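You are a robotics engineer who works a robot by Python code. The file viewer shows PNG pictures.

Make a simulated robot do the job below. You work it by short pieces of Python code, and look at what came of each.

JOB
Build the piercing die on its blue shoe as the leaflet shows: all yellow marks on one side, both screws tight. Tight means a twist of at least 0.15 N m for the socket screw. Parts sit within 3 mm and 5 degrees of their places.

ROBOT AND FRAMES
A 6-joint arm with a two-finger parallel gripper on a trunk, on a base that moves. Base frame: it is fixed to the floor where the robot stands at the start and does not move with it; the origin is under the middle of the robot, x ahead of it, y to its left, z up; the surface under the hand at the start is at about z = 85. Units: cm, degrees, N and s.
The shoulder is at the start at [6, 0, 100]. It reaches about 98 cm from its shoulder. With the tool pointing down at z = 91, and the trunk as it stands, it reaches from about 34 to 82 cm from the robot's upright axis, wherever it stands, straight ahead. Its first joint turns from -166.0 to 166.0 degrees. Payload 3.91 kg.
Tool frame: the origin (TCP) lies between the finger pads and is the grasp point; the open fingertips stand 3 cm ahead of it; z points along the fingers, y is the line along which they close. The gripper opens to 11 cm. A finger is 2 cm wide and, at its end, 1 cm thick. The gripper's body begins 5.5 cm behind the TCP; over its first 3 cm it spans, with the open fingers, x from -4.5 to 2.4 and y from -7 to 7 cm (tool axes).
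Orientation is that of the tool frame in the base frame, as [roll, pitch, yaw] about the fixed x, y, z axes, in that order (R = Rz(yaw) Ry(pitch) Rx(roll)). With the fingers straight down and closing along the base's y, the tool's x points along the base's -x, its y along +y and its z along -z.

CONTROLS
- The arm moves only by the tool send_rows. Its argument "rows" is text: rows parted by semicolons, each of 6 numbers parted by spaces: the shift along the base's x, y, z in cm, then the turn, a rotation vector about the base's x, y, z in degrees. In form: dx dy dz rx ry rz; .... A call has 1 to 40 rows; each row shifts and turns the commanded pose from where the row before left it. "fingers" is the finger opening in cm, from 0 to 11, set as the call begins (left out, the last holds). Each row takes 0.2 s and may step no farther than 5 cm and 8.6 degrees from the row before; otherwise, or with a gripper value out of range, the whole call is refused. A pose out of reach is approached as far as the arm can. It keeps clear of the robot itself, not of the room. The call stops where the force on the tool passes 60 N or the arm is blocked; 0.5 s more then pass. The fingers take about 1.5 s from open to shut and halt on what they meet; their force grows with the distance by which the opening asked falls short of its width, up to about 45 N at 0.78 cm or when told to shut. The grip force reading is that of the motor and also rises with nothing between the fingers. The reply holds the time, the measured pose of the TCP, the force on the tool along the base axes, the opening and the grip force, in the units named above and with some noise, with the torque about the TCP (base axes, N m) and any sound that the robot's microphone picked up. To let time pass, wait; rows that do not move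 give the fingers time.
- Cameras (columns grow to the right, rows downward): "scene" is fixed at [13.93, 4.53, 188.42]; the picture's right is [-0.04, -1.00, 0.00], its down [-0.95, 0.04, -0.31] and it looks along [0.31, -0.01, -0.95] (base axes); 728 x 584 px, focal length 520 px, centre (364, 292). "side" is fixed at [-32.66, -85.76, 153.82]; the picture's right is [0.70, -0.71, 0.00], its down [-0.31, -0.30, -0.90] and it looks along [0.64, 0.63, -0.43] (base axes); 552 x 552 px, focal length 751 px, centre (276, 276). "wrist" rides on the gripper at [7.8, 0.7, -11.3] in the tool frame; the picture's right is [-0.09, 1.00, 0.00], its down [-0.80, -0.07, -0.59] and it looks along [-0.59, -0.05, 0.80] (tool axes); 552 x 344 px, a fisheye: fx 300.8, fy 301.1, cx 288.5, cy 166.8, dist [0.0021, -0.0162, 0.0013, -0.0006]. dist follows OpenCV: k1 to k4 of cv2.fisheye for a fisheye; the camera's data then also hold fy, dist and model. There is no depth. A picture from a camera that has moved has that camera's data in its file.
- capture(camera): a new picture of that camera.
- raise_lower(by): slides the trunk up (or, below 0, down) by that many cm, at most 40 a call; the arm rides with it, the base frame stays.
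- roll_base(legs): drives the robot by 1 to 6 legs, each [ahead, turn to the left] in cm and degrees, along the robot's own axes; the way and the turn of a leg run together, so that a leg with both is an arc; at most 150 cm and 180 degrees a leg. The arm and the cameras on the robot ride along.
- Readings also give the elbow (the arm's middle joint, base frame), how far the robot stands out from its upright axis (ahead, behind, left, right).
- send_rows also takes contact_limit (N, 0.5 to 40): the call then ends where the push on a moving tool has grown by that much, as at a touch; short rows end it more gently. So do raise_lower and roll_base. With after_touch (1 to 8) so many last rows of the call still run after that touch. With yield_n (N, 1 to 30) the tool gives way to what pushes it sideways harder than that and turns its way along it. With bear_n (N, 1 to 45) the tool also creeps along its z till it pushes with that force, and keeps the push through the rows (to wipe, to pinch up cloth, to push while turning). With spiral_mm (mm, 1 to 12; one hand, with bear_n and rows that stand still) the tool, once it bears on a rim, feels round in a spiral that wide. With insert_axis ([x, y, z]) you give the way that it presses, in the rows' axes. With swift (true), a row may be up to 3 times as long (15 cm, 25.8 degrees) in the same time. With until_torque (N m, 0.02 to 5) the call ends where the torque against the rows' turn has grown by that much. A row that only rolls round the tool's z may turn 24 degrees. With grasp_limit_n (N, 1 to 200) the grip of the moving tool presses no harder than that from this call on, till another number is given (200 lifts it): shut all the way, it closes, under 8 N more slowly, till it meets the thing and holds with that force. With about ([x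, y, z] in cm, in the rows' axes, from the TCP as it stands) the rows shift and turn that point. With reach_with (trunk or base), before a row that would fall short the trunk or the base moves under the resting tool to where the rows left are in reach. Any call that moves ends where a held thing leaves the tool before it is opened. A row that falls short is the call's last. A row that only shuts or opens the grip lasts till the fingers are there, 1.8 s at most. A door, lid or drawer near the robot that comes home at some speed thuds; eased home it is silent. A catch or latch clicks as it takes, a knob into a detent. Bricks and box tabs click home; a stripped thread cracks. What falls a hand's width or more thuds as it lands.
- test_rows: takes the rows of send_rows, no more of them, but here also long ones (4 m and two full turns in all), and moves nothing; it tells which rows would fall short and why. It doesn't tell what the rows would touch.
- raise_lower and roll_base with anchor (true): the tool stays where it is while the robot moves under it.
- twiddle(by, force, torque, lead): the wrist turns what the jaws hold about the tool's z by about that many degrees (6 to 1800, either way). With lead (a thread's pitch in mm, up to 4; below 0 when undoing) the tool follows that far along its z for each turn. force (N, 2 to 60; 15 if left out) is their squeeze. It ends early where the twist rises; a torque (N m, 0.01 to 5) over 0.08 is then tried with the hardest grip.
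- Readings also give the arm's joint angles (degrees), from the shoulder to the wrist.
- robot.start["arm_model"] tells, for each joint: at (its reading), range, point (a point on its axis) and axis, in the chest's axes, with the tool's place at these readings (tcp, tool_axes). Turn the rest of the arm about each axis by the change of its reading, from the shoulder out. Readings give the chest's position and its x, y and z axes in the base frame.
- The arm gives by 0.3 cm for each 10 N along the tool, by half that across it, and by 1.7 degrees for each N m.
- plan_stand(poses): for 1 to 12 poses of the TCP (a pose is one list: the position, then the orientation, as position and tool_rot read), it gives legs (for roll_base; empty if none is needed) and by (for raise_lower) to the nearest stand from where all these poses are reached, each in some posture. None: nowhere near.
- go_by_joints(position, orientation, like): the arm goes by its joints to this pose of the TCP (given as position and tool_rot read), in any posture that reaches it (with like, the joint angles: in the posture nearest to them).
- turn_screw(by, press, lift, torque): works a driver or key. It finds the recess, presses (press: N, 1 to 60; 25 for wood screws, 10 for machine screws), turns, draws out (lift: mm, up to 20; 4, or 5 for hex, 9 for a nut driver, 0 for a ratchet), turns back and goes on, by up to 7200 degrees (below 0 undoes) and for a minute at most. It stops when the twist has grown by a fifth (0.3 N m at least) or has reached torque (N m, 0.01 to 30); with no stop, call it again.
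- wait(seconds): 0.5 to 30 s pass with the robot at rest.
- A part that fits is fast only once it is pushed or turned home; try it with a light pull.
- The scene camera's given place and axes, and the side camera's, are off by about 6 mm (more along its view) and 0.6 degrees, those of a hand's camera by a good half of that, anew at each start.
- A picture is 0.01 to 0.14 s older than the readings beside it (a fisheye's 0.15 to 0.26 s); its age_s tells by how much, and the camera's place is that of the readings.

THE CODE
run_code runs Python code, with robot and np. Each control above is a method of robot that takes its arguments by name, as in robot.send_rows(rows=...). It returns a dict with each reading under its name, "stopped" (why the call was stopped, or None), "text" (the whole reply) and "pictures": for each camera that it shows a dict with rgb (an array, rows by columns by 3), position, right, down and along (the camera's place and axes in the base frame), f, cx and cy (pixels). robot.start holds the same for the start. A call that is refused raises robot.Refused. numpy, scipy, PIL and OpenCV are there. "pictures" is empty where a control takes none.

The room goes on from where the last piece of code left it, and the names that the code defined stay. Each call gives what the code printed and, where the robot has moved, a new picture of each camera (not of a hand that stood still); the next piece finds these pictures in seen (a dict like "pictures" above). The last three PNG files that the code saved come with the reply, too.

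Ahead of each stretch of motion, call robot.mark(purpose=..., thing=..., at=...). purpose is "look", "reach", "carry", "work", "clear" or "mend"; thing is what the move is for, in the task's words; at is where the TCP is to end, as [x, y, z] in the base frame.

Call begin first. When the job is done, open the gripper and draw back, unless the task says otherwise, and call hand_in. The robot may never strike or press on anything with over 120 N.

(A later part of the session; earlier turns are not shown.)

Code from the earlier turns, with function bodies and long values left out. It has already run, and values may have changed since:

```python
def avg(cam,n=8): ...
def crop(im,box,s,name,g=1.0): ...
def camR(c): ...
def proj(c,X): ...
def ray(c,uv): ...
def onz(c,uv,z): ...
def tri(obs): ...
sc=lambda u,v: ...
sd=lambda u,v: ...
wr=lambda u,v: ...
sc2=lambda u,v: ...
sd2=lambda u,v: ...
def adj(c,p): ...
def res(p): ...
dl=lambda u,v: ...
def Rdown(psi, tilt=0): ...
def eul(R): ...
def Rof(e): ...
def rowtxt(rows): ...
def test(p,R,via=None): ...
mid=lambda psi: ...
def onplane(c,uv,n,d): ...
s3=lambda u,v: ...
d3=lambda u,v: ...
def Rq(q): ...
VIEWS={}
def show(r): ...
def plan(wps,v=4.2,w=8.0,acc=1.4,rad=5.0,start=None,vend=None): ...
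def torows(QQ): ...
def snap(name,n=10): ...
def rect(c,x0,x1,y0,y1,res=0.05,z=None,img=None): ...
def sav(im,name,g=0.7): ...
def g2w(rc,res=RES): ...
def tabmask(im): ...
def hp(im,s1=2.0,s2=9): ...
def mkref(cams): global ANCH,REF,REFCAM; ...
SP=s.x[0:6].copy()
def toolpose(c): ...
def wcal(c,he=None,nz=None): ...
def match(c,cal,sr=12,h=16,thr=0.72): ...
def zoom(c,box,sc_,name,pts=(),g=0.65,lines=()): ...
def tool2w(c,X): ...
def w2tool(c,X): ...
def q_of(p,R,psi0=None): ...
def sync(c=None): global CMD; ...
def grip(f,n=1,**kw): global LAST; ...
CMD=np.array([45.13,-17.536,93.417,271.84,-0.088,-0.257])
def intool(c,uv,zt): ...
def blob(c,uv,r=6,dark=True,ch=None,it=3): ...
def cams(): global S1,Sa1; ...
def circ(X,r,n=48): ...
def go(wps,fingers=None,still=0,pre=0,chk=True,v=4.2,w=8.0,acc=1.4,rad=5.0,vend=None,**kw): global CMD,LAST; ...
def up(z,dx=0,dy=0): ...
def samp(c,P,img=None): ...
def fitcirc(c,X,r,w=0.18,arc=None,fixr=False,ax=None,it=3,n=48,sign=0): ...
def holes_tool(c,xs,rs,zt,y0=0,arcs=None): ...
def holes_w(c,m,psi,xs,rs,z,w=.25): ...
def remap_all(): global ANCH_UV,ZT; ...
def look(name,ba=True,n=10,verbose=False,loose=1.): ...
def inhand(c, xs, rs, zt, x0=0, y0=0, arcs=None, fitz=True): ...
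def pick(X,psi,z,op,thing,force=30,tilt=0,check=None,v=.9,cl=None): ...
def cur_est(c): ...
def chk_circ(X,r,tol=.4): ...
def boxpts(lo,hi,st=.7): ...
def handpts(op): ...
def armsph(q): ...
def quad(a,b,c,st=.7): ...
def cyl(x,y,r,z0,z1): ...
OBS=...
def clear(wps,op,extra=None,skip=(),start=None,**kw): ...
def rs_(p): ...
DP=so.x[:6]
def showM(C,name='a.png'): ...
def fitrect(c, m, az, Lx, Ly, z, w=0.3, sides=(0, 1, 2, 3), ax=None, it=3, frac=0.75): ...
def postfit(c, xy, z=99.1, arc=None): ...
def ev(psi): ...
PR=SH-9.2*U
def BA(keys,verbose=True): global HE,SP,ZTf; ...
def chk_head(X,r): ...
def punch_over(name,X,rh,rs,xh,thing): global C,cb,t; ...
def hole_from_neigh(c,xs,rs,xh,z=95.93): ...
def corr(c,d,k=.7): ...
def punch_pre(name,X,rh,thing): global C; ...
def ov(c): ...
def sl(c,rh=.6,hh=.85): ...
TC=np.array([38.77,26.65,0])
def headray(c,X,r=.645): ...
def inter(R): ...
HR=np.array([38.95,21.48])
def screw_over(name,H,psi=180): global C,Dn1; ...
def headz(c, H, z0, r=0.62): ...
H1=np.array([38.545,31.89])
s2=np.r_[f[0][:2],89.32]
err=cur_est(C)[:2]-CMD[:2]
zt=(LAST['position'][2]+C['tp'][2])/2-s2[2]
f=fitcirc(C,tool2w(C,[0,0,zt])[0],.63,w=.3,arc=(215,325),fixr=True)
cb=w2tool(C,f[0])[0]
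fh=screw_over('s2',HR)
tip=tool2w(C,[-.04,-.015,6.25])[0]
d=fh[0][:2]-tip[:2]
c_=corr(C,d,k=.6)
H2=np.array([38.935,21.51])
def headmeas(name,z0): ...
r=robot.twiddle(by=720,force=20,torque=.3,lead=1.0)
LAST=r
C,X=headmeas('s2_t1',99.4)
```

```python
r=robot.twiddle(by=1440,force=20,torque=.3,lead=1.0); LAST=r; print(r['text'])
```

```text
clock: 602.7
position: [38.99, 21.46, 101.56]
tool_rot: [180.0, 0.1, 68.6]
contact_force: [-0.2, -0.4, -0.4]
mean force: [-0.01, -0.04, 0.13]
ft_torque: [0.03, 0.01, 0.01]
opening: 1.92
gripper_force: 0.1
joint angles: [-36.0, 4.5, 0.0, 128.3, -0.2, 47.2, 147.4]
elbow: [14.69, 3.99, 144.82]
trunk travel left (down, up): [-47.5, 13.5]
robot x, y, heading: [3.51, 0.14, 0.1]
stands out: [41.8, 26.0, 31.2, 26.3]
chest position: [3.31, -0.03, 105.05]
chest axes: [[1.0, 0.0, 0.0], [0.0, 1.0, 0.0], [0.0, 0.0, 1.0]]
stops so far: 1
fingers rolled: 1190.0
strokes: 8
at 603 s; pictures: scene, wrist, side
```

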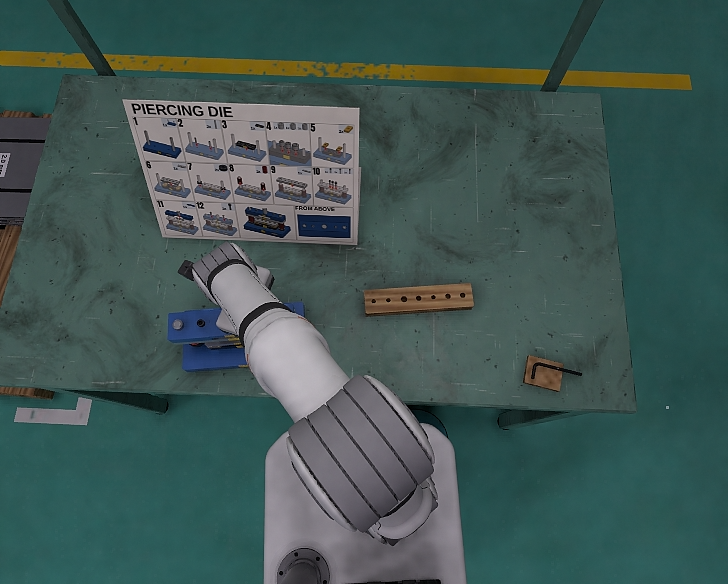

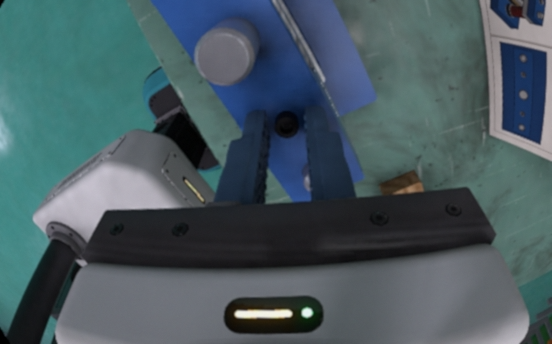

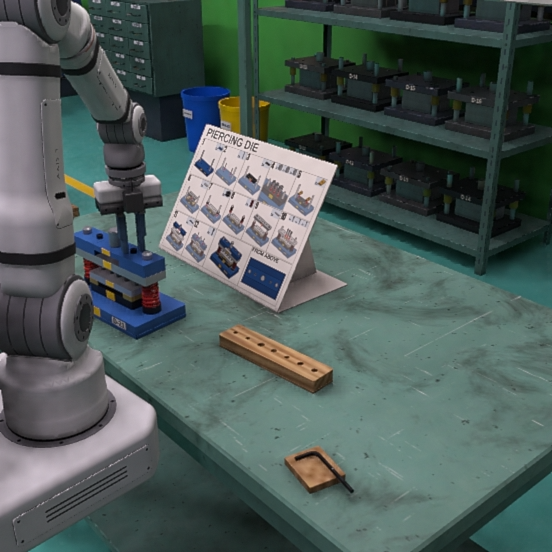

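```python
print(r['stopped'])
CMD[2]=101.6; CMD[3]=68.8; CMD[:2]=[38.97,21.46]
C=look('s2_t2',ba=False)
def hz(c,H,ref):
    d=H-c['position'][:2]; a=np.degrees(np.arctan2(d[1],d[0])); f=fitcirc(c,np.r_[H,99.1],.62,w=.25,arc=(a-65,a+65),fixr=True); return f
f=hz(C,H2,None); print(f, w2tool(C,f[0]))
sh=fitcirc(C,TC+[0,0,101.45],1.22,w=.25,arc=(150,330)); print(sh)
zoom(C,(255,95,320,150),14,'a.png',lines=[proj(C,circ(f[0],.62)),proj(C,circ(np.r_[f[0][:2],98.37],.62))],g=.45)
Dn,_=avg('side',14); Dn1=adj(Dn,DP); zoom(Dn1,(90,215,160,275),14,'b.png',g=.7,pts=[proj(Dn1,np.r_[H,z])[0] for z in(98.37,99.1) for H in(H1,H2)])
```

```text
None
s2_t2 n 23 nz None 
 pose [ 38.968  21.567 101.709  68.773  -0.002  -0.042] cmd [ 38.97  21.46 101.6   68.8    0.     0.  ]
(array([38.948, 21.475, 99.1  ]), 0.62, np.float64(0.001981887900300376)) [[-0.093  0.013  2.609]]
(array([ 38.768,  26.729, 101.45 ]), np.float64(1.2490239681605086), np.float64(0.005885099548066375))
at 603 s; pictures: a.png, b.png
```

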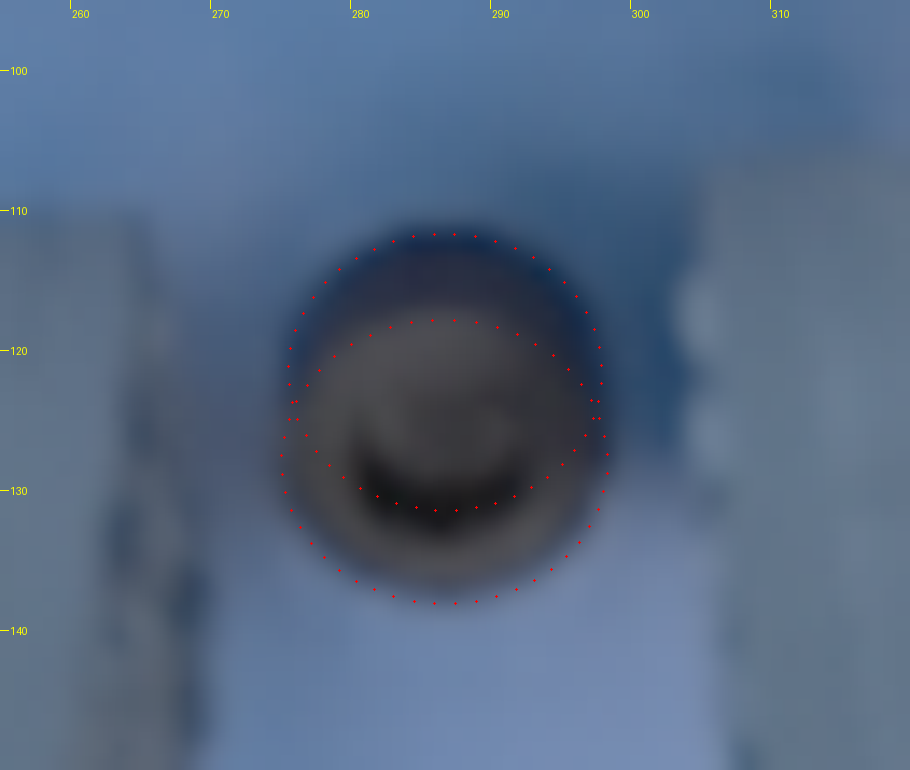

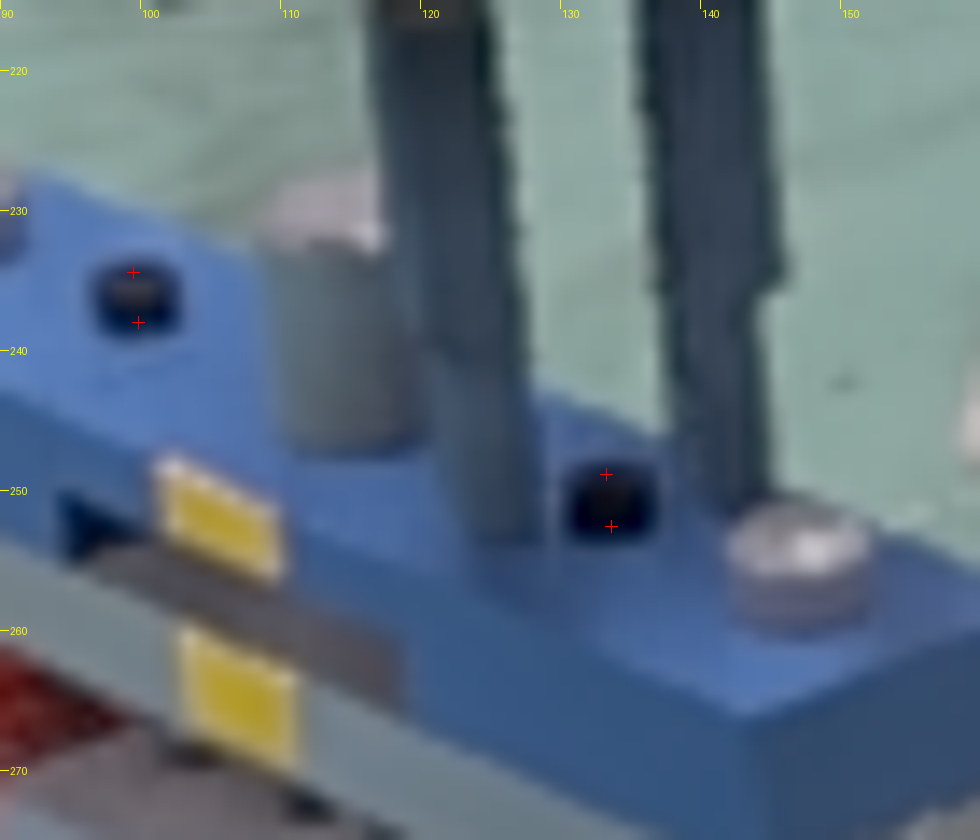

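```python
r=robot.twiddle(by=360,force=20,torque=.3,lead=1.0); LAST=r; print(r['text'])
```

```text
clock: 629.9
position: [38.95, 21.41, 101.51]
tool_rot: [179.6, -0.2, 68.5]
contact_force: [0.2, 0.0, -0.1]
mean force: [-0.13, -0.06, 0.03]
ft_torque: [0.0, -0.04, -0.04]
opening: 2.1
gripper_force: 0.0
joint angles: [-36.0, 4.4, 0.0, 128.6, -0.3, 46.8, 147.7]
elbow: [14.9, 4.03, 144.35]
trunk travel left (down, up): [-47.5, 13.5]
robot x, y, heading: [3.51, 0.14, 0.1]
stands out: [41.7, 26.0, 31.1, 26.3]
chest position: [3.31, -0.03, 105.05]
chest axes: [[1.0, 0.0, 0.0], [0.0, 1.0, 0.0], [0.0, 0.0, 1.0]]
stops so far: 1
fingers rolled: 360.0
strokes: 3
at 630 s; pictures: scene, wrist, side
```

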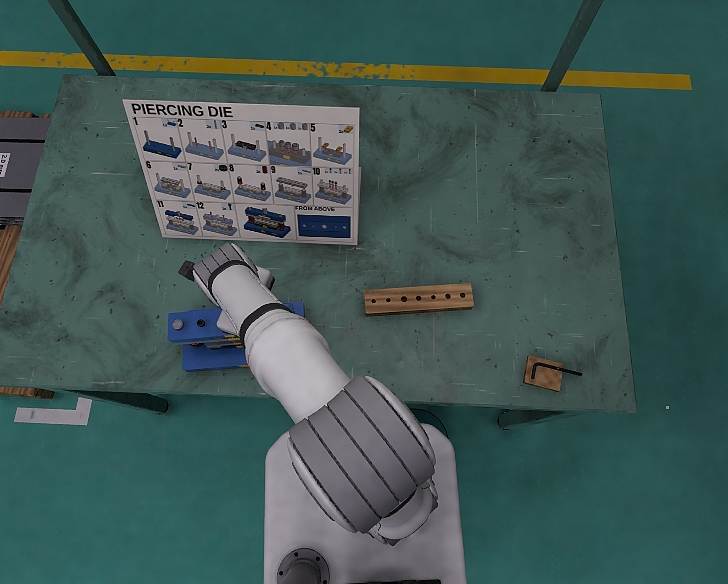

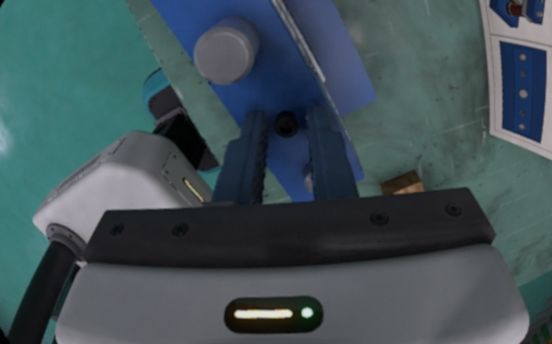

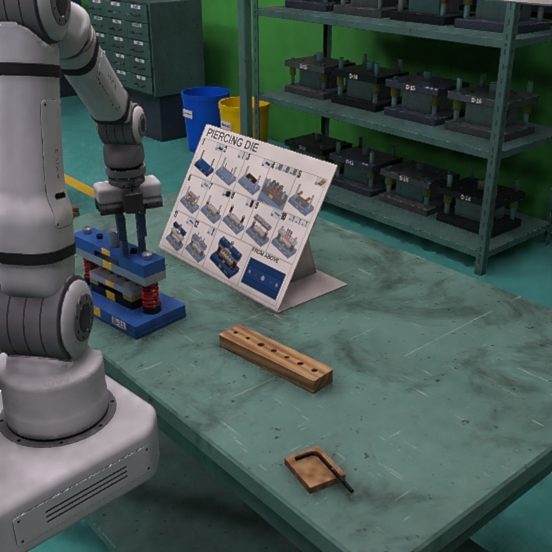

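```python
C1=C; CMD[2]=101.52
C=look('s2_t3',ba=False)
for c in(C1,C):
    f=hz(c,H2,None); sh=fitcirc(c,TC+[0,0,101.45],1.25,w=.25,arc=(150,330),fixr=True); print(f[0],sh[0],f[0]-sh[0],w2tool(c,f[0]))
zoom(C,(255,95,320,150),14,'a.png',lines=[proj(C,circ(f[0],.62)),proj(C,circ(np.r_[f[0][:2],98.37],.62))],g=.45)
Dp=Dn1; Dn,_=avg('side',30); Dn1=adj(Dn,DP); zoom(Dn1,(90,215,160,275),14,'b.png',g=.7,pts=[proj(Dn1,np.r_[H,z])[0] for z in(98.37,99.1) for H in(H1,H2)])
for D_ in(Dp,Dn1):
    I=D_['rgb'].astype(float)[...,2]; print(I[244:258,132:136].mean(1).round(), I[230:243,98:102].mean(1).round())
```

```text
s2_t3 n 23 nz None 
 pose [ 38.833  21.501 101.684  68.578  -0.098  -0.264] cmd [ 38.97  21.46 101.52  68.8    0.     0.  ]
[38.948 21.475 99.1  ] [ 38.769  26.731 101.45 ] [ 0.179 -5.255 -2.35 ] [[-0.093  0.013  2.609]]
[38.839 21.435 99.1  ] [ 38.662  26.708 101.45 ] [ 0.177 -5.273 -2.35 ] [[-0.063  0.018  2.584]]
[123. 104. 100.  88.  44.  24.  12.  10.  14.  41.  84.  95.  98. 103.] [147. 160. 162. 115.  56.  46.  30.  27.  56. 114. 146. 147. 151.]
[104.  78.  71.  64.  31.  20.   7.   6.  10.  33.  70.  80.  84.  90.] [130. 141. 142. 102.  51.  48.  28.  23.  44.  92. 118. 118. 122.]
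at 630 s; pictures: a.png, b.png
```

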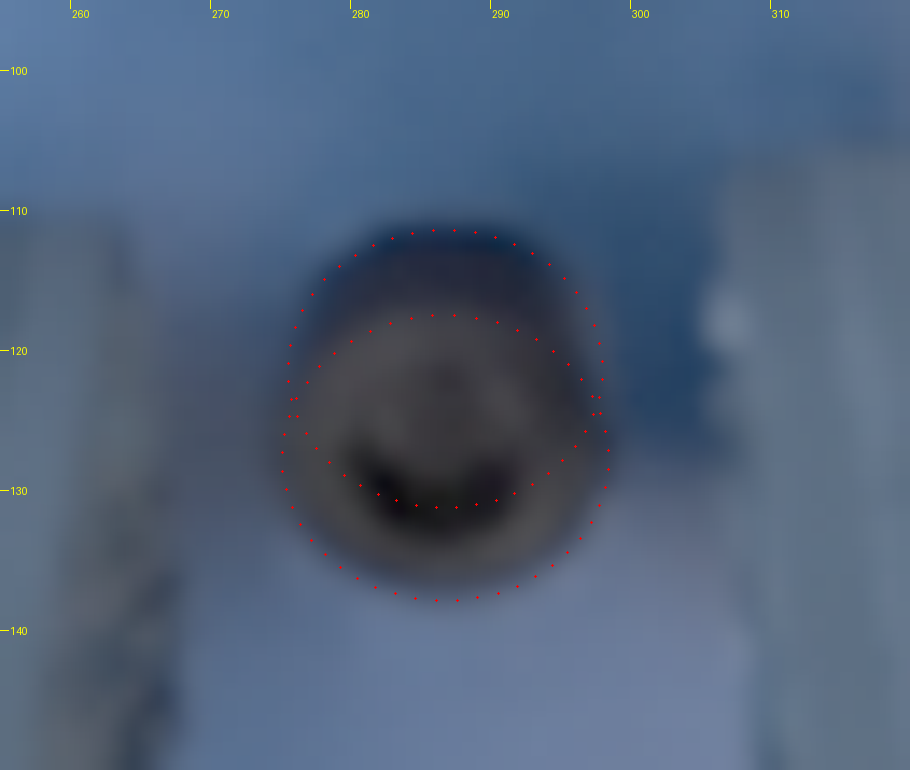

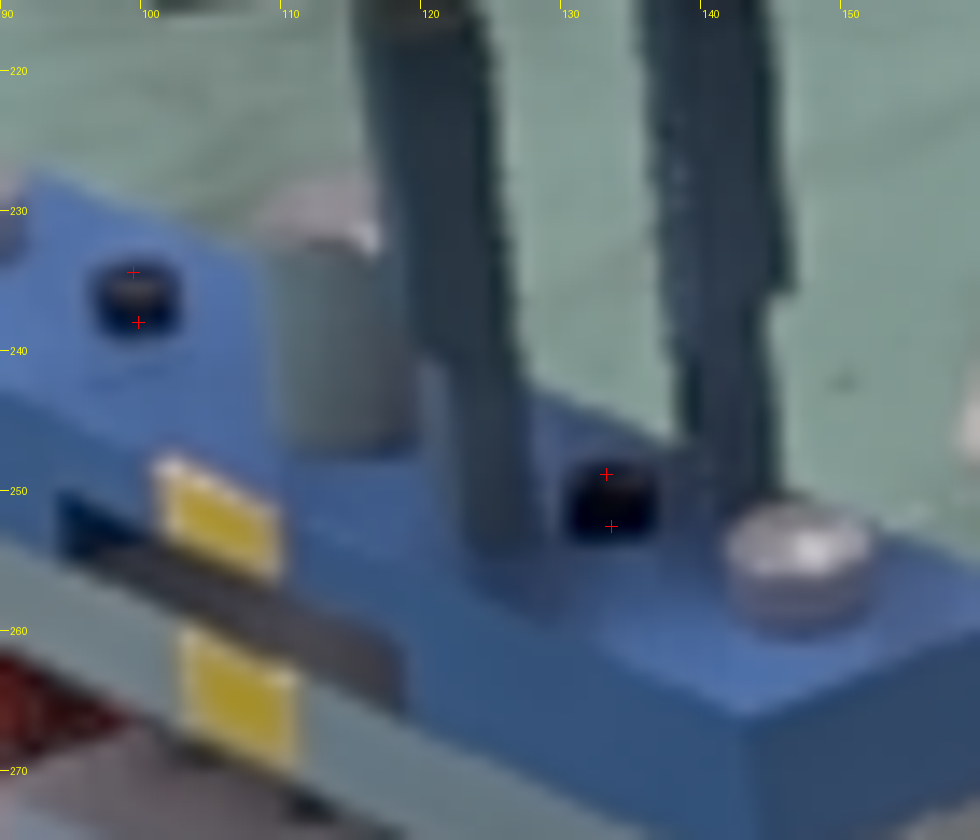

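```python
robot.mark(purpose='work',thing='socket screw',at=[H2[0],H2[1],101.55])
r=grip(0,grasp_limit_n=200); T0=np.array(r['ft_torque']); print([l for l in r['text'].split('\n') if 'allow' in l or 'joint' in l])
r=robot.send_rows(rows='; '.join(['0 0 0 0 0 -1.5']*12+['0 0 0 0 0 0']*3),until_torque=.3); LAST=r; print(r['text'])
```

```text
t 630.7 p [38.89, 21.42, 101.59] rot [179.6, -0.2, 68.5] F [-0.1, -0.4, 0.0] T [0.02, 0.04, 0.0] open 1.15 gf 45.2 stop None
['joint angles: [-36.0, 4.4, 0.0, 128.6, -0.3, 46.8, 147.7]', "joints allow a turn about the tool's z of: [20.0, -320.0]"]
clock: 633.8
position: [38.9, 21.47, 101.57]
tool_rot: [179.7, 0.0, 50.6]
contact_force: [-0.4, 0.3, -0.1]
mean force: [-0.09, -0.24, 0.61]
ft_torque: [0.0, -0.01, -0.03]
opening: 1.07
gripper_force: 45.0
joint angles: [-36.0, 4.4, 0.0, 128.6, -0.4, 46.9, 165.7]
elbow: [14.9, 4.03, 144.35]
joints allow a turn about the tool's z of: [0.0, -330.0]
trunk travel left (down, up): [-47.5, 13.5]
robot x, y, heading: [3.51, 0.14, 0.1]
stands out: [43.5, 26.0, 29.5, 26.3]
chest position: [3.3, -0.03, 105.05]
chest axes: [[1.0, 0.0, 0.0], [0.0, 1.0, 0.0], [0.0, 0.0, 1.0]]
stops so far: 1
at 634 s; pictures: scene, wrist, side
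```

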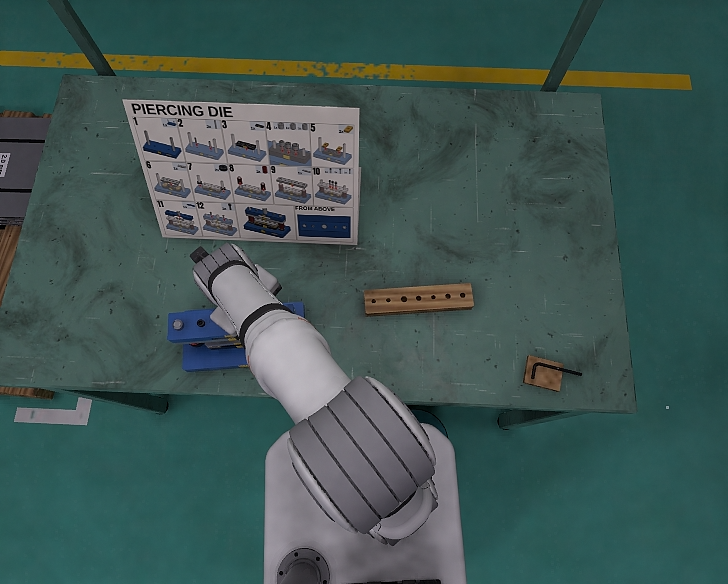

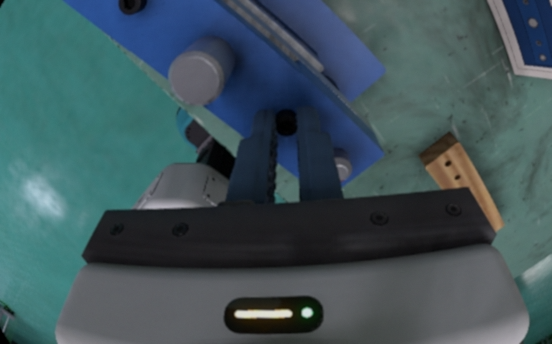

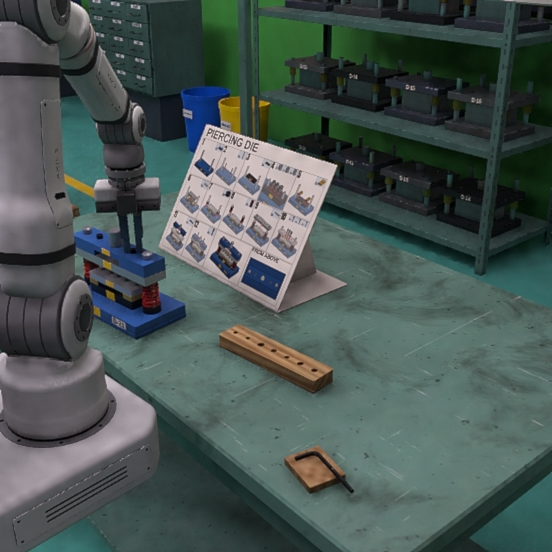

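```python
CMD[3]=50.7
C=look('s2_t4',ba=False,n=24)
from PIL import Image, ImageDraw
def top_view(c,X,half=1.0,n=300,gain=True):
    g=np.linspace(half,-half,n); Pp=np.stack(np.broadcast_arrays(X[0]+g[:,None],X[1]+g[None,:],X[2]),-1)
    I=samp(c,Pp).astype(float); m_=np.hypot(g[:,None],g[None,:])<.55; lo,hi=np.percentile(I.mean(2)[m_],[1,99]); return np.clip((I-lo)/(hi-lo)*200+20,0,255).astype(np.uint8)
ims=[]
for k,z in(('s2_t1',99.4),('s2_t2',99.1),('s2_t3',99.1),('s2_t4',99.1),('s1_t1',99.4),('s1_t2',99.1)):
    c=wcal(VIEWS[k]); H=H2 if k[1]=='2' else H1
    d=H-c['position'][:2]; a=np.degrees(np.arctan2(d[1],d[0])); f=fitcirc(c,np.r_[H,z],.62,w=.25,arc=(a-55,a+55),fixr=True); print(k,f[0],w2tool(c,f[0]))
    ims.append(top_view(c,f[0]))
Image.fromarray(np.vstack([np.hstack(ims[:3]),np.hstack(ims[3:])])).save('a.png')
zoom(C,(255,95,320,150),14,'b.png',g=.4)
Dn,_=avg('side',30); Dn1=adj(Dn,DP); zoom(Dn1,(90,215,160,275),14,'c.png',g=.7,pts=[proj(Dn1,np.r_[H,z])[0] for z in(98.37,99.1) for H in(H1,H2)])
```

```text
s2_t4 n 25 nz None 
 pose [ 38.902  21.422 101.557  50.7    -0.003  -0.233] cmd [ 38.97  21.46 101.52  50.7    0.     0.  ]
s2_t1 [38.914 21.464 99.4  ] [[0.068 0.017 2.62 ]]
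s2_t2 [38.948 21.476 99.1  ] [[-0.093  0.012  2.609]]
s2_t3 [38.841 21.434 99.1  ] [[-0.063  0.021  2.584]]
s2_t4 [39.009 21.497 99.1  ] [[0.126 0.025 2.457]]
s1_t1 [38.544 31.888 99.4  ] [[0.054 0.009 2.469]]
s1_t2 [38.595 31.826 99.1  ] [[-0.048  0.006  2.517]]
at 634 s; pictures: a.png, b.png, c.png
```

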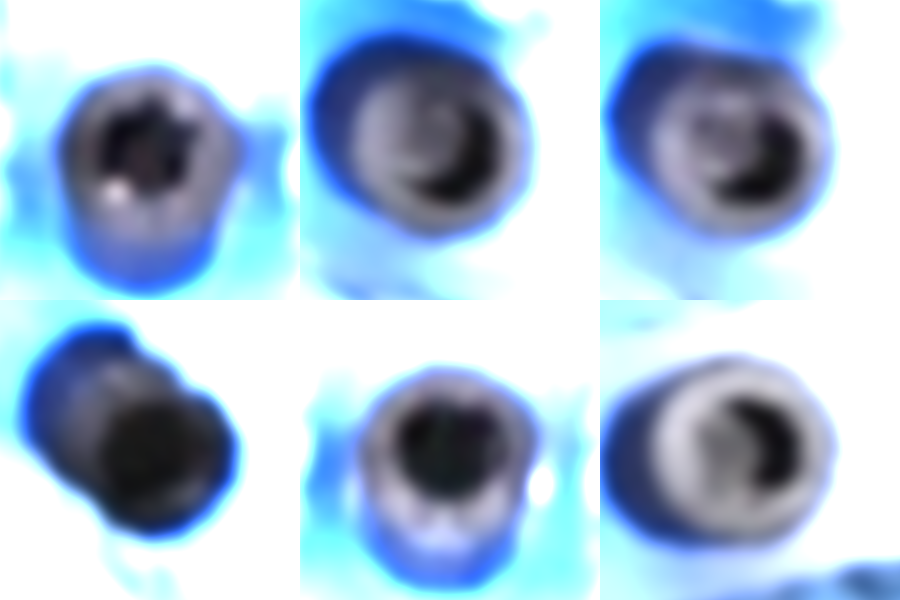

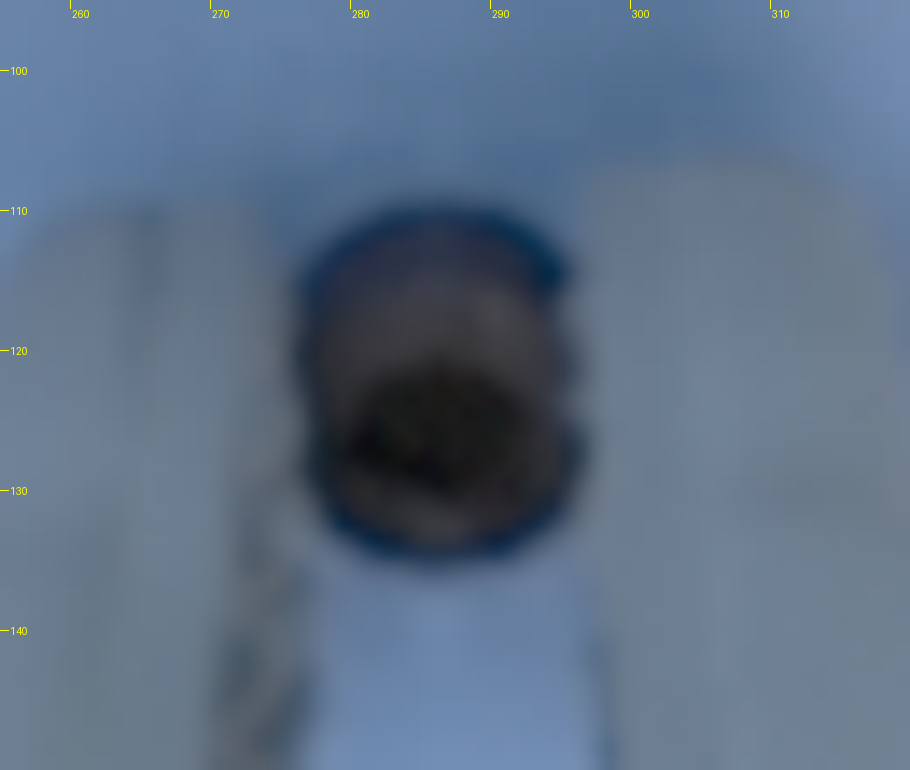

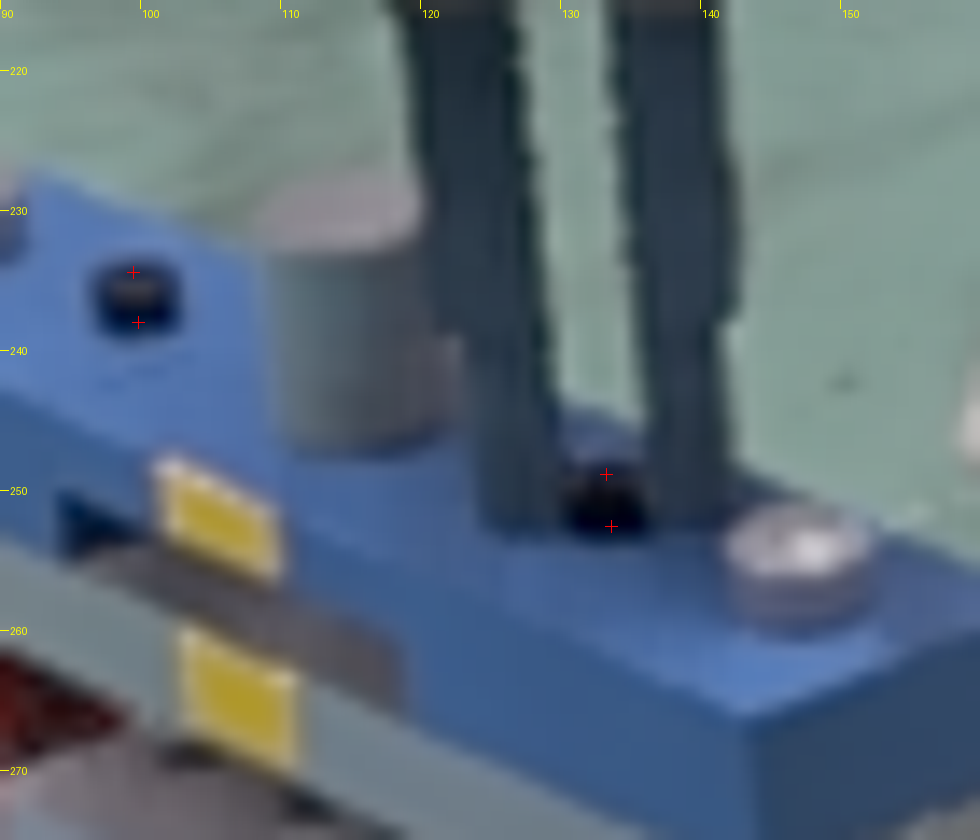

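```python
robot.mark(purpose='work',thing='socket screw',at=[H2[0],H2[1],101.55])
grip(2.2)
r=robot.send_rows(rows='; '.join('0 0 0 0 0 %g'%a for a in (8,18,22,24,22,18,8))); show(r)
r=grip(0,grasp_limit_n=200)
r=robot.send_rows(rows='; '.join(['0 0 0 0 0 -3']*38),until_torque=.25); LAST=r; print(r['text'])
```

```text
t 634.6 p [38.91, 21.48, 101.55] rot [179.7, 0.0, 50.6] F [-0.6, -0.7, 0.5] T [-0.01, 0.01, 0.0] open 2.17 gf 0.0 stop None
t 636.5 p [38.83, 21.41, 101.63] rot [179.5, 0.1, 170.7] F [-0.6, 1.0, 0.3] T [0.01, -0.01, 0.0] open 2.17 gf 0.1 stop None
t 637.3 p [38.86, 21.41, 101.64] rot [179.4, 0.1, 170.6] F [0.4, 1.1, 1.6] T [0.04, -0.03, -0.03] open 1.04 gf 45.0 stop None
clock: 638.5
position: [38.86, 21.42, 101.65]
tool_rot: [179.5, 0.2, 164.6]
contact_force: [-0.7, 0.4, 0.2]
ft_torque: [-0.06, -0.02, -0.07]
opening: 1.03
gripper_force: 45.2
joint angles: [-35.8, 4.2, 0.0, 128.8, 0.4, 46.5, 50.9]
elbow: [14.67, 3.66, 144.48]
joints allow a turn about the tool's z of: [120.0, -220.0]
trunk travel left (down, up): [-47.5, 13.5]
robot x, y, heading: [3.51, 0.14, 0.1]
stands out: [41.5, 26.0, 27.4, 26.3]
chest position: [3.3, -0.03, 105.05]
chest axes: [[1.0, 0.0, 0.0], [0.0, 1.0, -0.0001], [0.0, 0.0001, 1.0]]
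stops so far: 1
stopped in row 4: the torque grew by the amount asked; the commanded pose is now the measured one
at 638 s; pictures: scene, wrist, side
```

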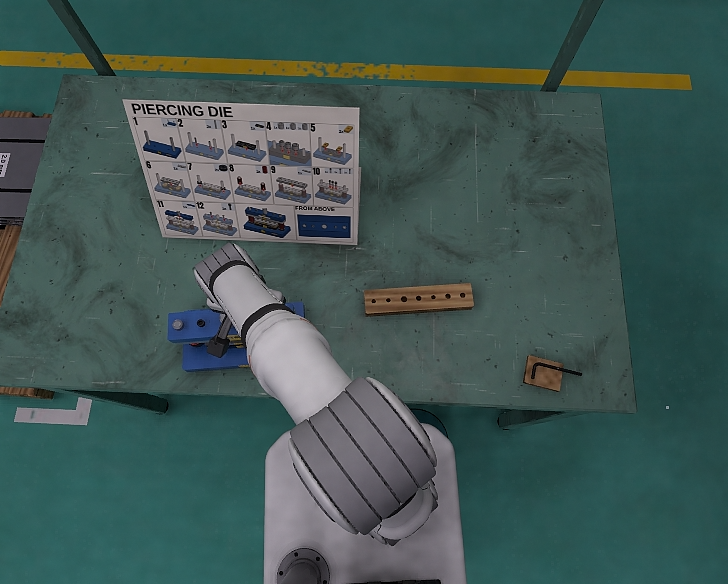

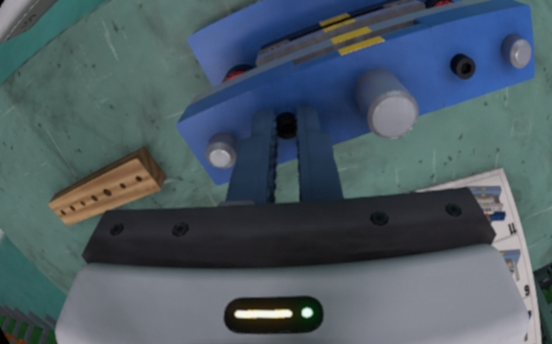

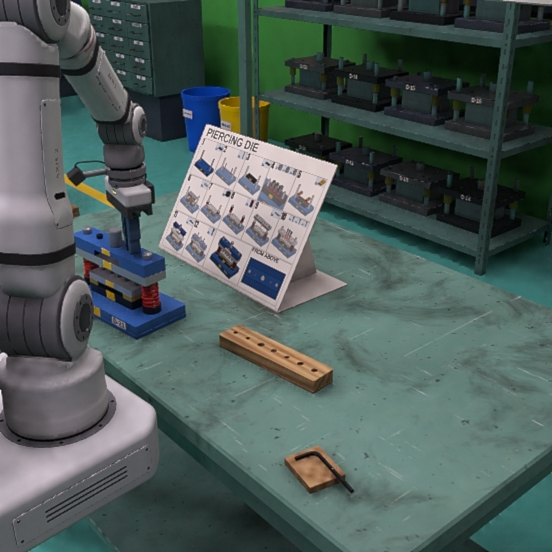

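```python
r=robot.send_rows(rows='; '.join(['0 0 0 0 0 -2.5']*6+['0 0 0 0 0 0']*2)); LAST=r; print(r['text'])
```

```text
clock: 640.1
position: [38.85, 21.42, 101.66]
tool_rot: [179.4, 0.3, 150.5]
contact_force: [2.2, 2.2, 1.3]
mean force: [1.79, 2.42, 0.24]
ft_torque: [0.0, -0.03, 0.33]
opening: 1.1
gripper_force: 45.0
joint angles: [-35.9, 4.0, 0.0, 129.0, 0.0, 46.2, 65.4]
elbow: [14.59, 3.94, 144.51]
joints allow a turn about the tool's z of: [100.0, -230.0]
trunk travel left (down, up): [-47.5, 13.5]
robot x, y, heading: [3.51, 0.14, 0.1]
stands out: [41.3, 26.0, 28.1, 26.3]
chest position: [3.33, -0.01, 105.05]
chest axes: [[1.0, 0.0, -0.0002], [0.0, 1.0, -0.0003], [0.0002, 0.0003, 1.0]]
stops so far: 1
at 640 s; pictures: scene, wrist, side
```

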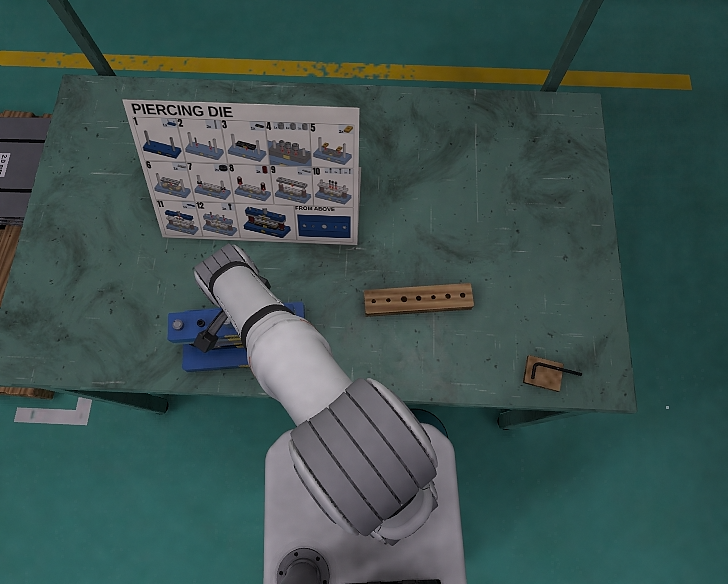

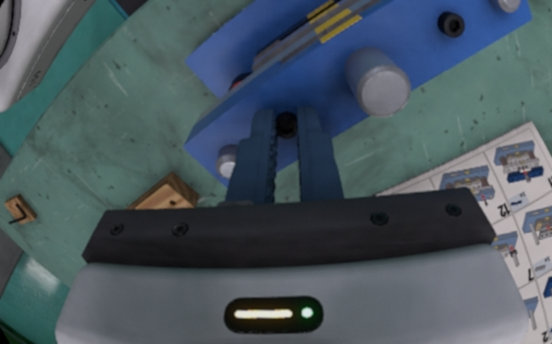

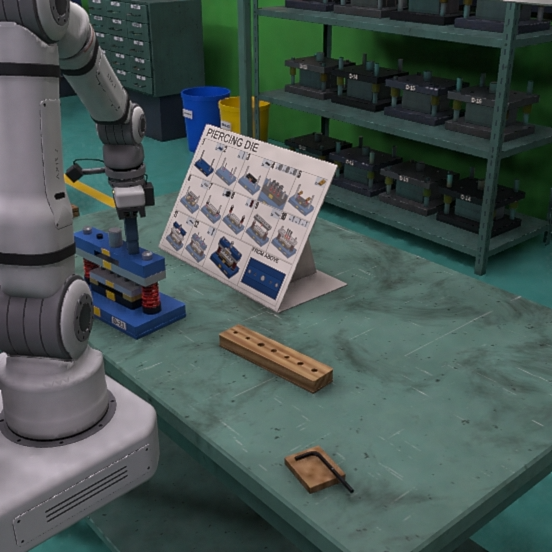

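```python
grip(2.6)
print(LAST['position'],LAST['tool_rot'])
CMD[:]=[38.87,21.43,101.64,LAST['tool_rot'][2],0,0]
ps=CMD[3]
W=[up(106.8),[H1[0]-.03,H1[1]-.05,106.8,ps],[H1[0]-.03,H1[1]-.05,103.6,ps]]; RD=[2,2]
clear(W,2.6,rad=RD)
robot.mark(purpose='reach',thing='socket screw',at=[H1[0],H1[1],101.62])
go(W,rad=RD,v=2.6,vend=.5,still=2)
C=look('s1_chk',ba=False); f=hz(C,H1,None); print(f,w2tool(C,f[0]))
zoom(C,(250,80,325,150),11,'a.png',lines=[proj(C,circ(f[0],.62))],g=.45)
```

```text
t 640.9 p [38.83, 21.31, 101.56] rot [179.3, 0.2, 149.8] F [0.0, 0.3, -0.5] T [0.0, 0.0, -0.01] open 2.59 gf 0.1 stop None
[38.83, 21.31, 101.56] [179.3, 0.2, 149.8]
{'postR': '0.8 hand at 0.12', 'postL': '1.6 hand at 0.96', 'dowels': '2.7 hand at 0.00', 'top2': '0.3 hand at 0.00', 'shank2': '1.1 hand at 0.08', 'scr': '1.6 hand at 0.96'} D 40.3..48.1 rows 8 minz 98.6
t 643.8 p [38.29, 31.8, 103.58] rot [179.3, 0.2, 149.8] F [-0.5, -0.5, 0.1] T [0.01, -0.03, -0.01] open 2.59 gf 0.2 stop None
s1_chk n 49 nz None 
 pose [ 38.236  31.789 103.617 149.965   0.185  -0.729] cmd [ 38.515  31.84  103.6   149.8     0.      0.   ]
(array([38.494, 31.855, 99.1  ]), 0.62, np.float64(0.0014657671419270825)) [[-0.175  0.129  4.52 ]]
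at 644 s; pictures: scene, wrist, side, a.png
```

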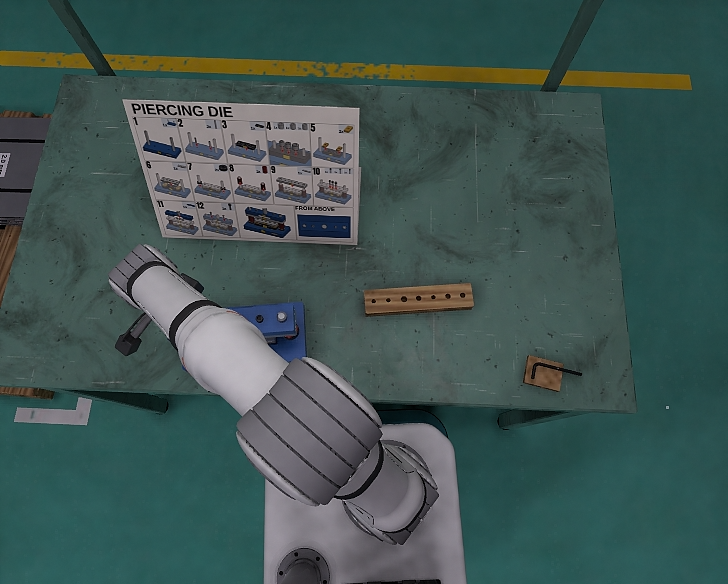

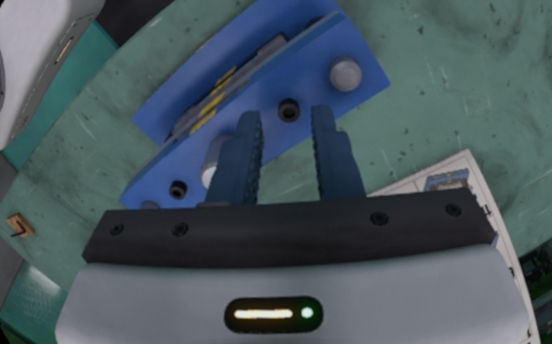

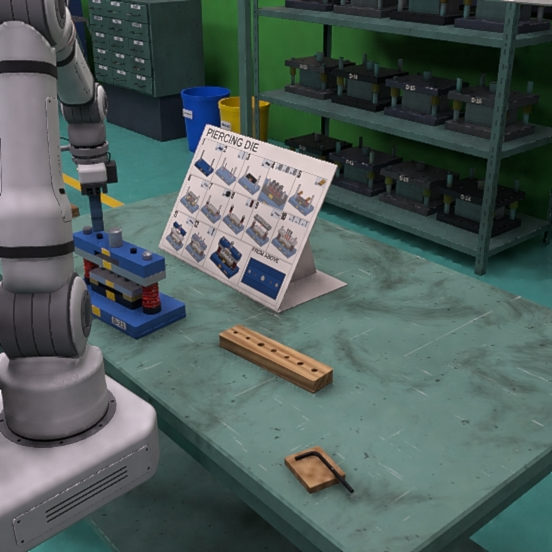

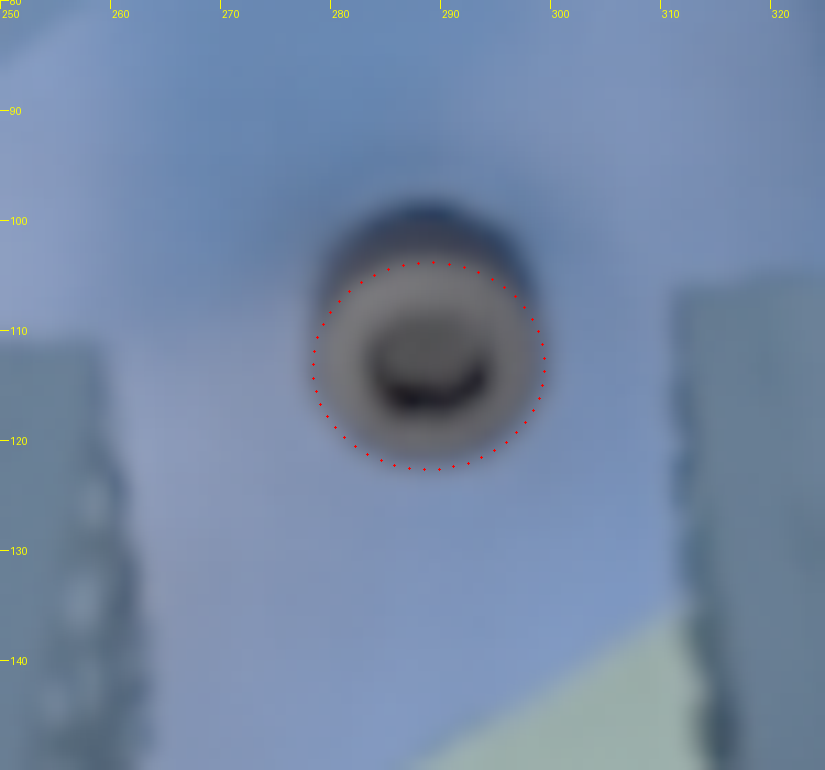

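```python
CMD[4]=.2; CMD[5]=-.7
q=cur_est(C); d=f[0][:2]-q[:2]; print(d)
g=CMD[:2]+d
r=go([[g[0],g[1],102.7,ps,0,0],[g[0],g[1],101.66,ps,0,0]],v=.45,acc=.3,rad=.1,contact_limit=6)
assert not r['stopped']
robot.mark(purpose='work',thing='socket screw',at=[H1[0],H1[1],101.62])
r=grip(0,grasp_limit_n=200)
r=robot.send_rows(rows='; '.join(['0 0 0 0 0 -2.5']*32),until_torque=.3); LAST=r; print(r['text'])
```

```text
[0.236 0.062]
t 645.5 p [38.68, 31.9, 101.59] rot [180.0, 0.0, 149.8] F [1.3, -0.1, -0.1] T [0.0, -0.01, 0.0] open 2.59 gf 0.0 stop None
t 646.3 p [38.82, 31.79, 101.6] rot [-179.8, 0.0, 149.9] F [-3.4, -4.1, -0.6] T [-0.03, -0.03, 0.07] open 1.14 gf 45.2 stop None
clock: 651.8
position: [38.66, 31.76, 101.71]
tool_rot: [-179.6, 0.2, 97.4]
contact_force: [-0.2, -0.3, 1.8]
ft_torque: [0.01, -0.01, 0.1]
opening: 1.07
gripper_force: 45.7
joint angles: [-47.2, 13.0, 0.0, 117.2, 0.2, 50.3, 129.7]
elbow: [17.75, 9.25, 143.39]
joints allow a turn about the tool's z of: [40.0, -300.0]
trunk travel left (down, up): [-47.5, 13.5]
robot x, y, heading: [3.51, 0.14, 0.1]
stands out: [41.4, 26.0, 42.0, 26.3]
chest position: [3.3, -0.03, 105.05]
chest axes: [[1.0, 0.0, 0.0], [0.0, 1.0, 0.0], [0.0, 0.0, 1.0]]
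stops so far: 1
stopped in row 22: the torque grew by the amount asked; the commanded pose is now the measured one
at 652 s; pictures: scene, wrist, side
```

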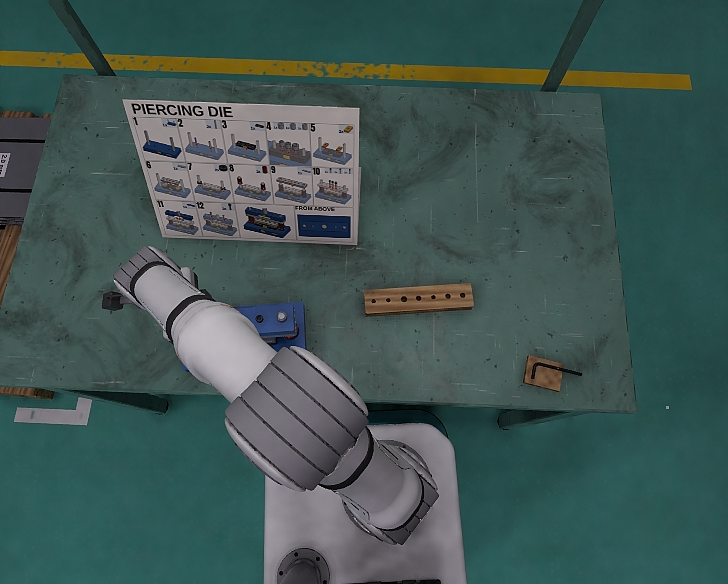

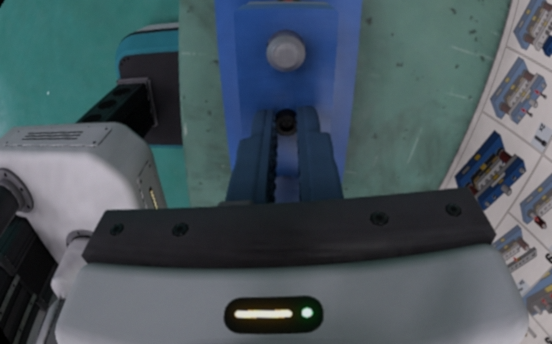

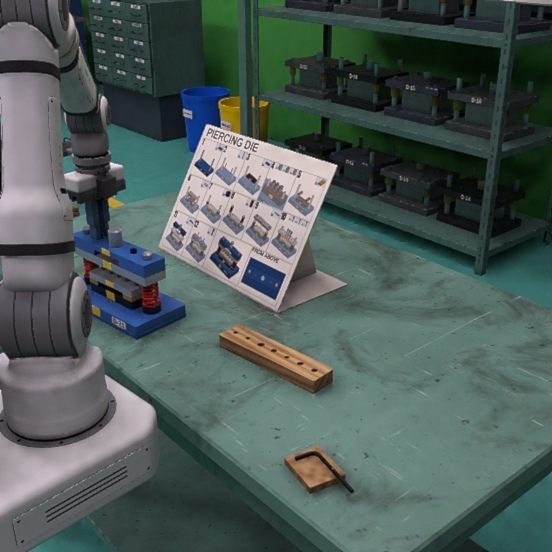

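```python
robot.mark(purpose='clear',thing='piercing die',at=[42,2,113])
grip(3.0)
CMD[:]=[*LAST['position'],LAST['tool_rot'][2],0,0]
W=[up(112),[42,2,113,97]]; RD=[5]
clear(W,3.0,rad=RD)
go(W,rad=RD,fingers=6,vend=.6,still=1)
Dn,_=avg('side',20); Dn1=adj(Dn,DP); zoom(Dn1,(65,215,195,345),8,'a.png',g=.7)
S,_=avg('scene',20); S1=adj(S,SP); zoom(S1,(155,290,320,380),7,'b.png',g=.7)
for H in(H1,H2): print(fitcirc(S1,np.r_[H,99.05],.62,w=.3))
print(fitcirc(S1,TC+[0,0,101.45],1.22,w=.3,arc=(-70,110)))
# first and last scene pictures side by side, to see that nothing else has moved
A0=robot.start['pictures']['scene']['rgb']; Image.fromarray(np.hstack([np.asarray(A0)[60:430,0:660].astype(np.uint8),np.clip(np.asarray(S['rgb']),0,255)[60:430,0:660].astype(np.uint8)])).save('c.png')
```

```text
t 652.5 p [38.66, 31.77, 101.69] rot [-179.6, 0.2, 97.4] F [0.3, -1.2, 0.2] T [0.03, 0.02, -0.01] open 2.96 gf 0.0 stop None
{'postL': '2.5 hand at 0.00', 'dowels': '2.8 hand at 0.00', 'top2': '0.3 hand at 0.00', 'shank2': '3.0 hand at 0.12', 'scr': '0.8 hand at 0.05'} D 43.4..49.9 rows 13 minz 98.7
t 655.8 p [42.22, 2.01, 113.0] rot [-179.5, 0.2, 97.0] F [0.8, -0.1, 0.0] T [0.02, 0.0, 0.01] open 5.96 gf 0.1 stop None
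(array([38.512, 31.773, 99.05 ]), np.float64(0.7347570646822038), np.float64(0.02212730445800642))
(array([38.822, 21.434, 99.05 ]), np.float64(0.7284458629252938), np.float64(0.016232694138217638))
(array([ 38.709,  26.696, 101.45 ]), np.float64(1.0711113305456992), np.float64(0.011090987726900784))
at 656 s; pictures: scene, wrist, side, a.png, b.png, c.png
```

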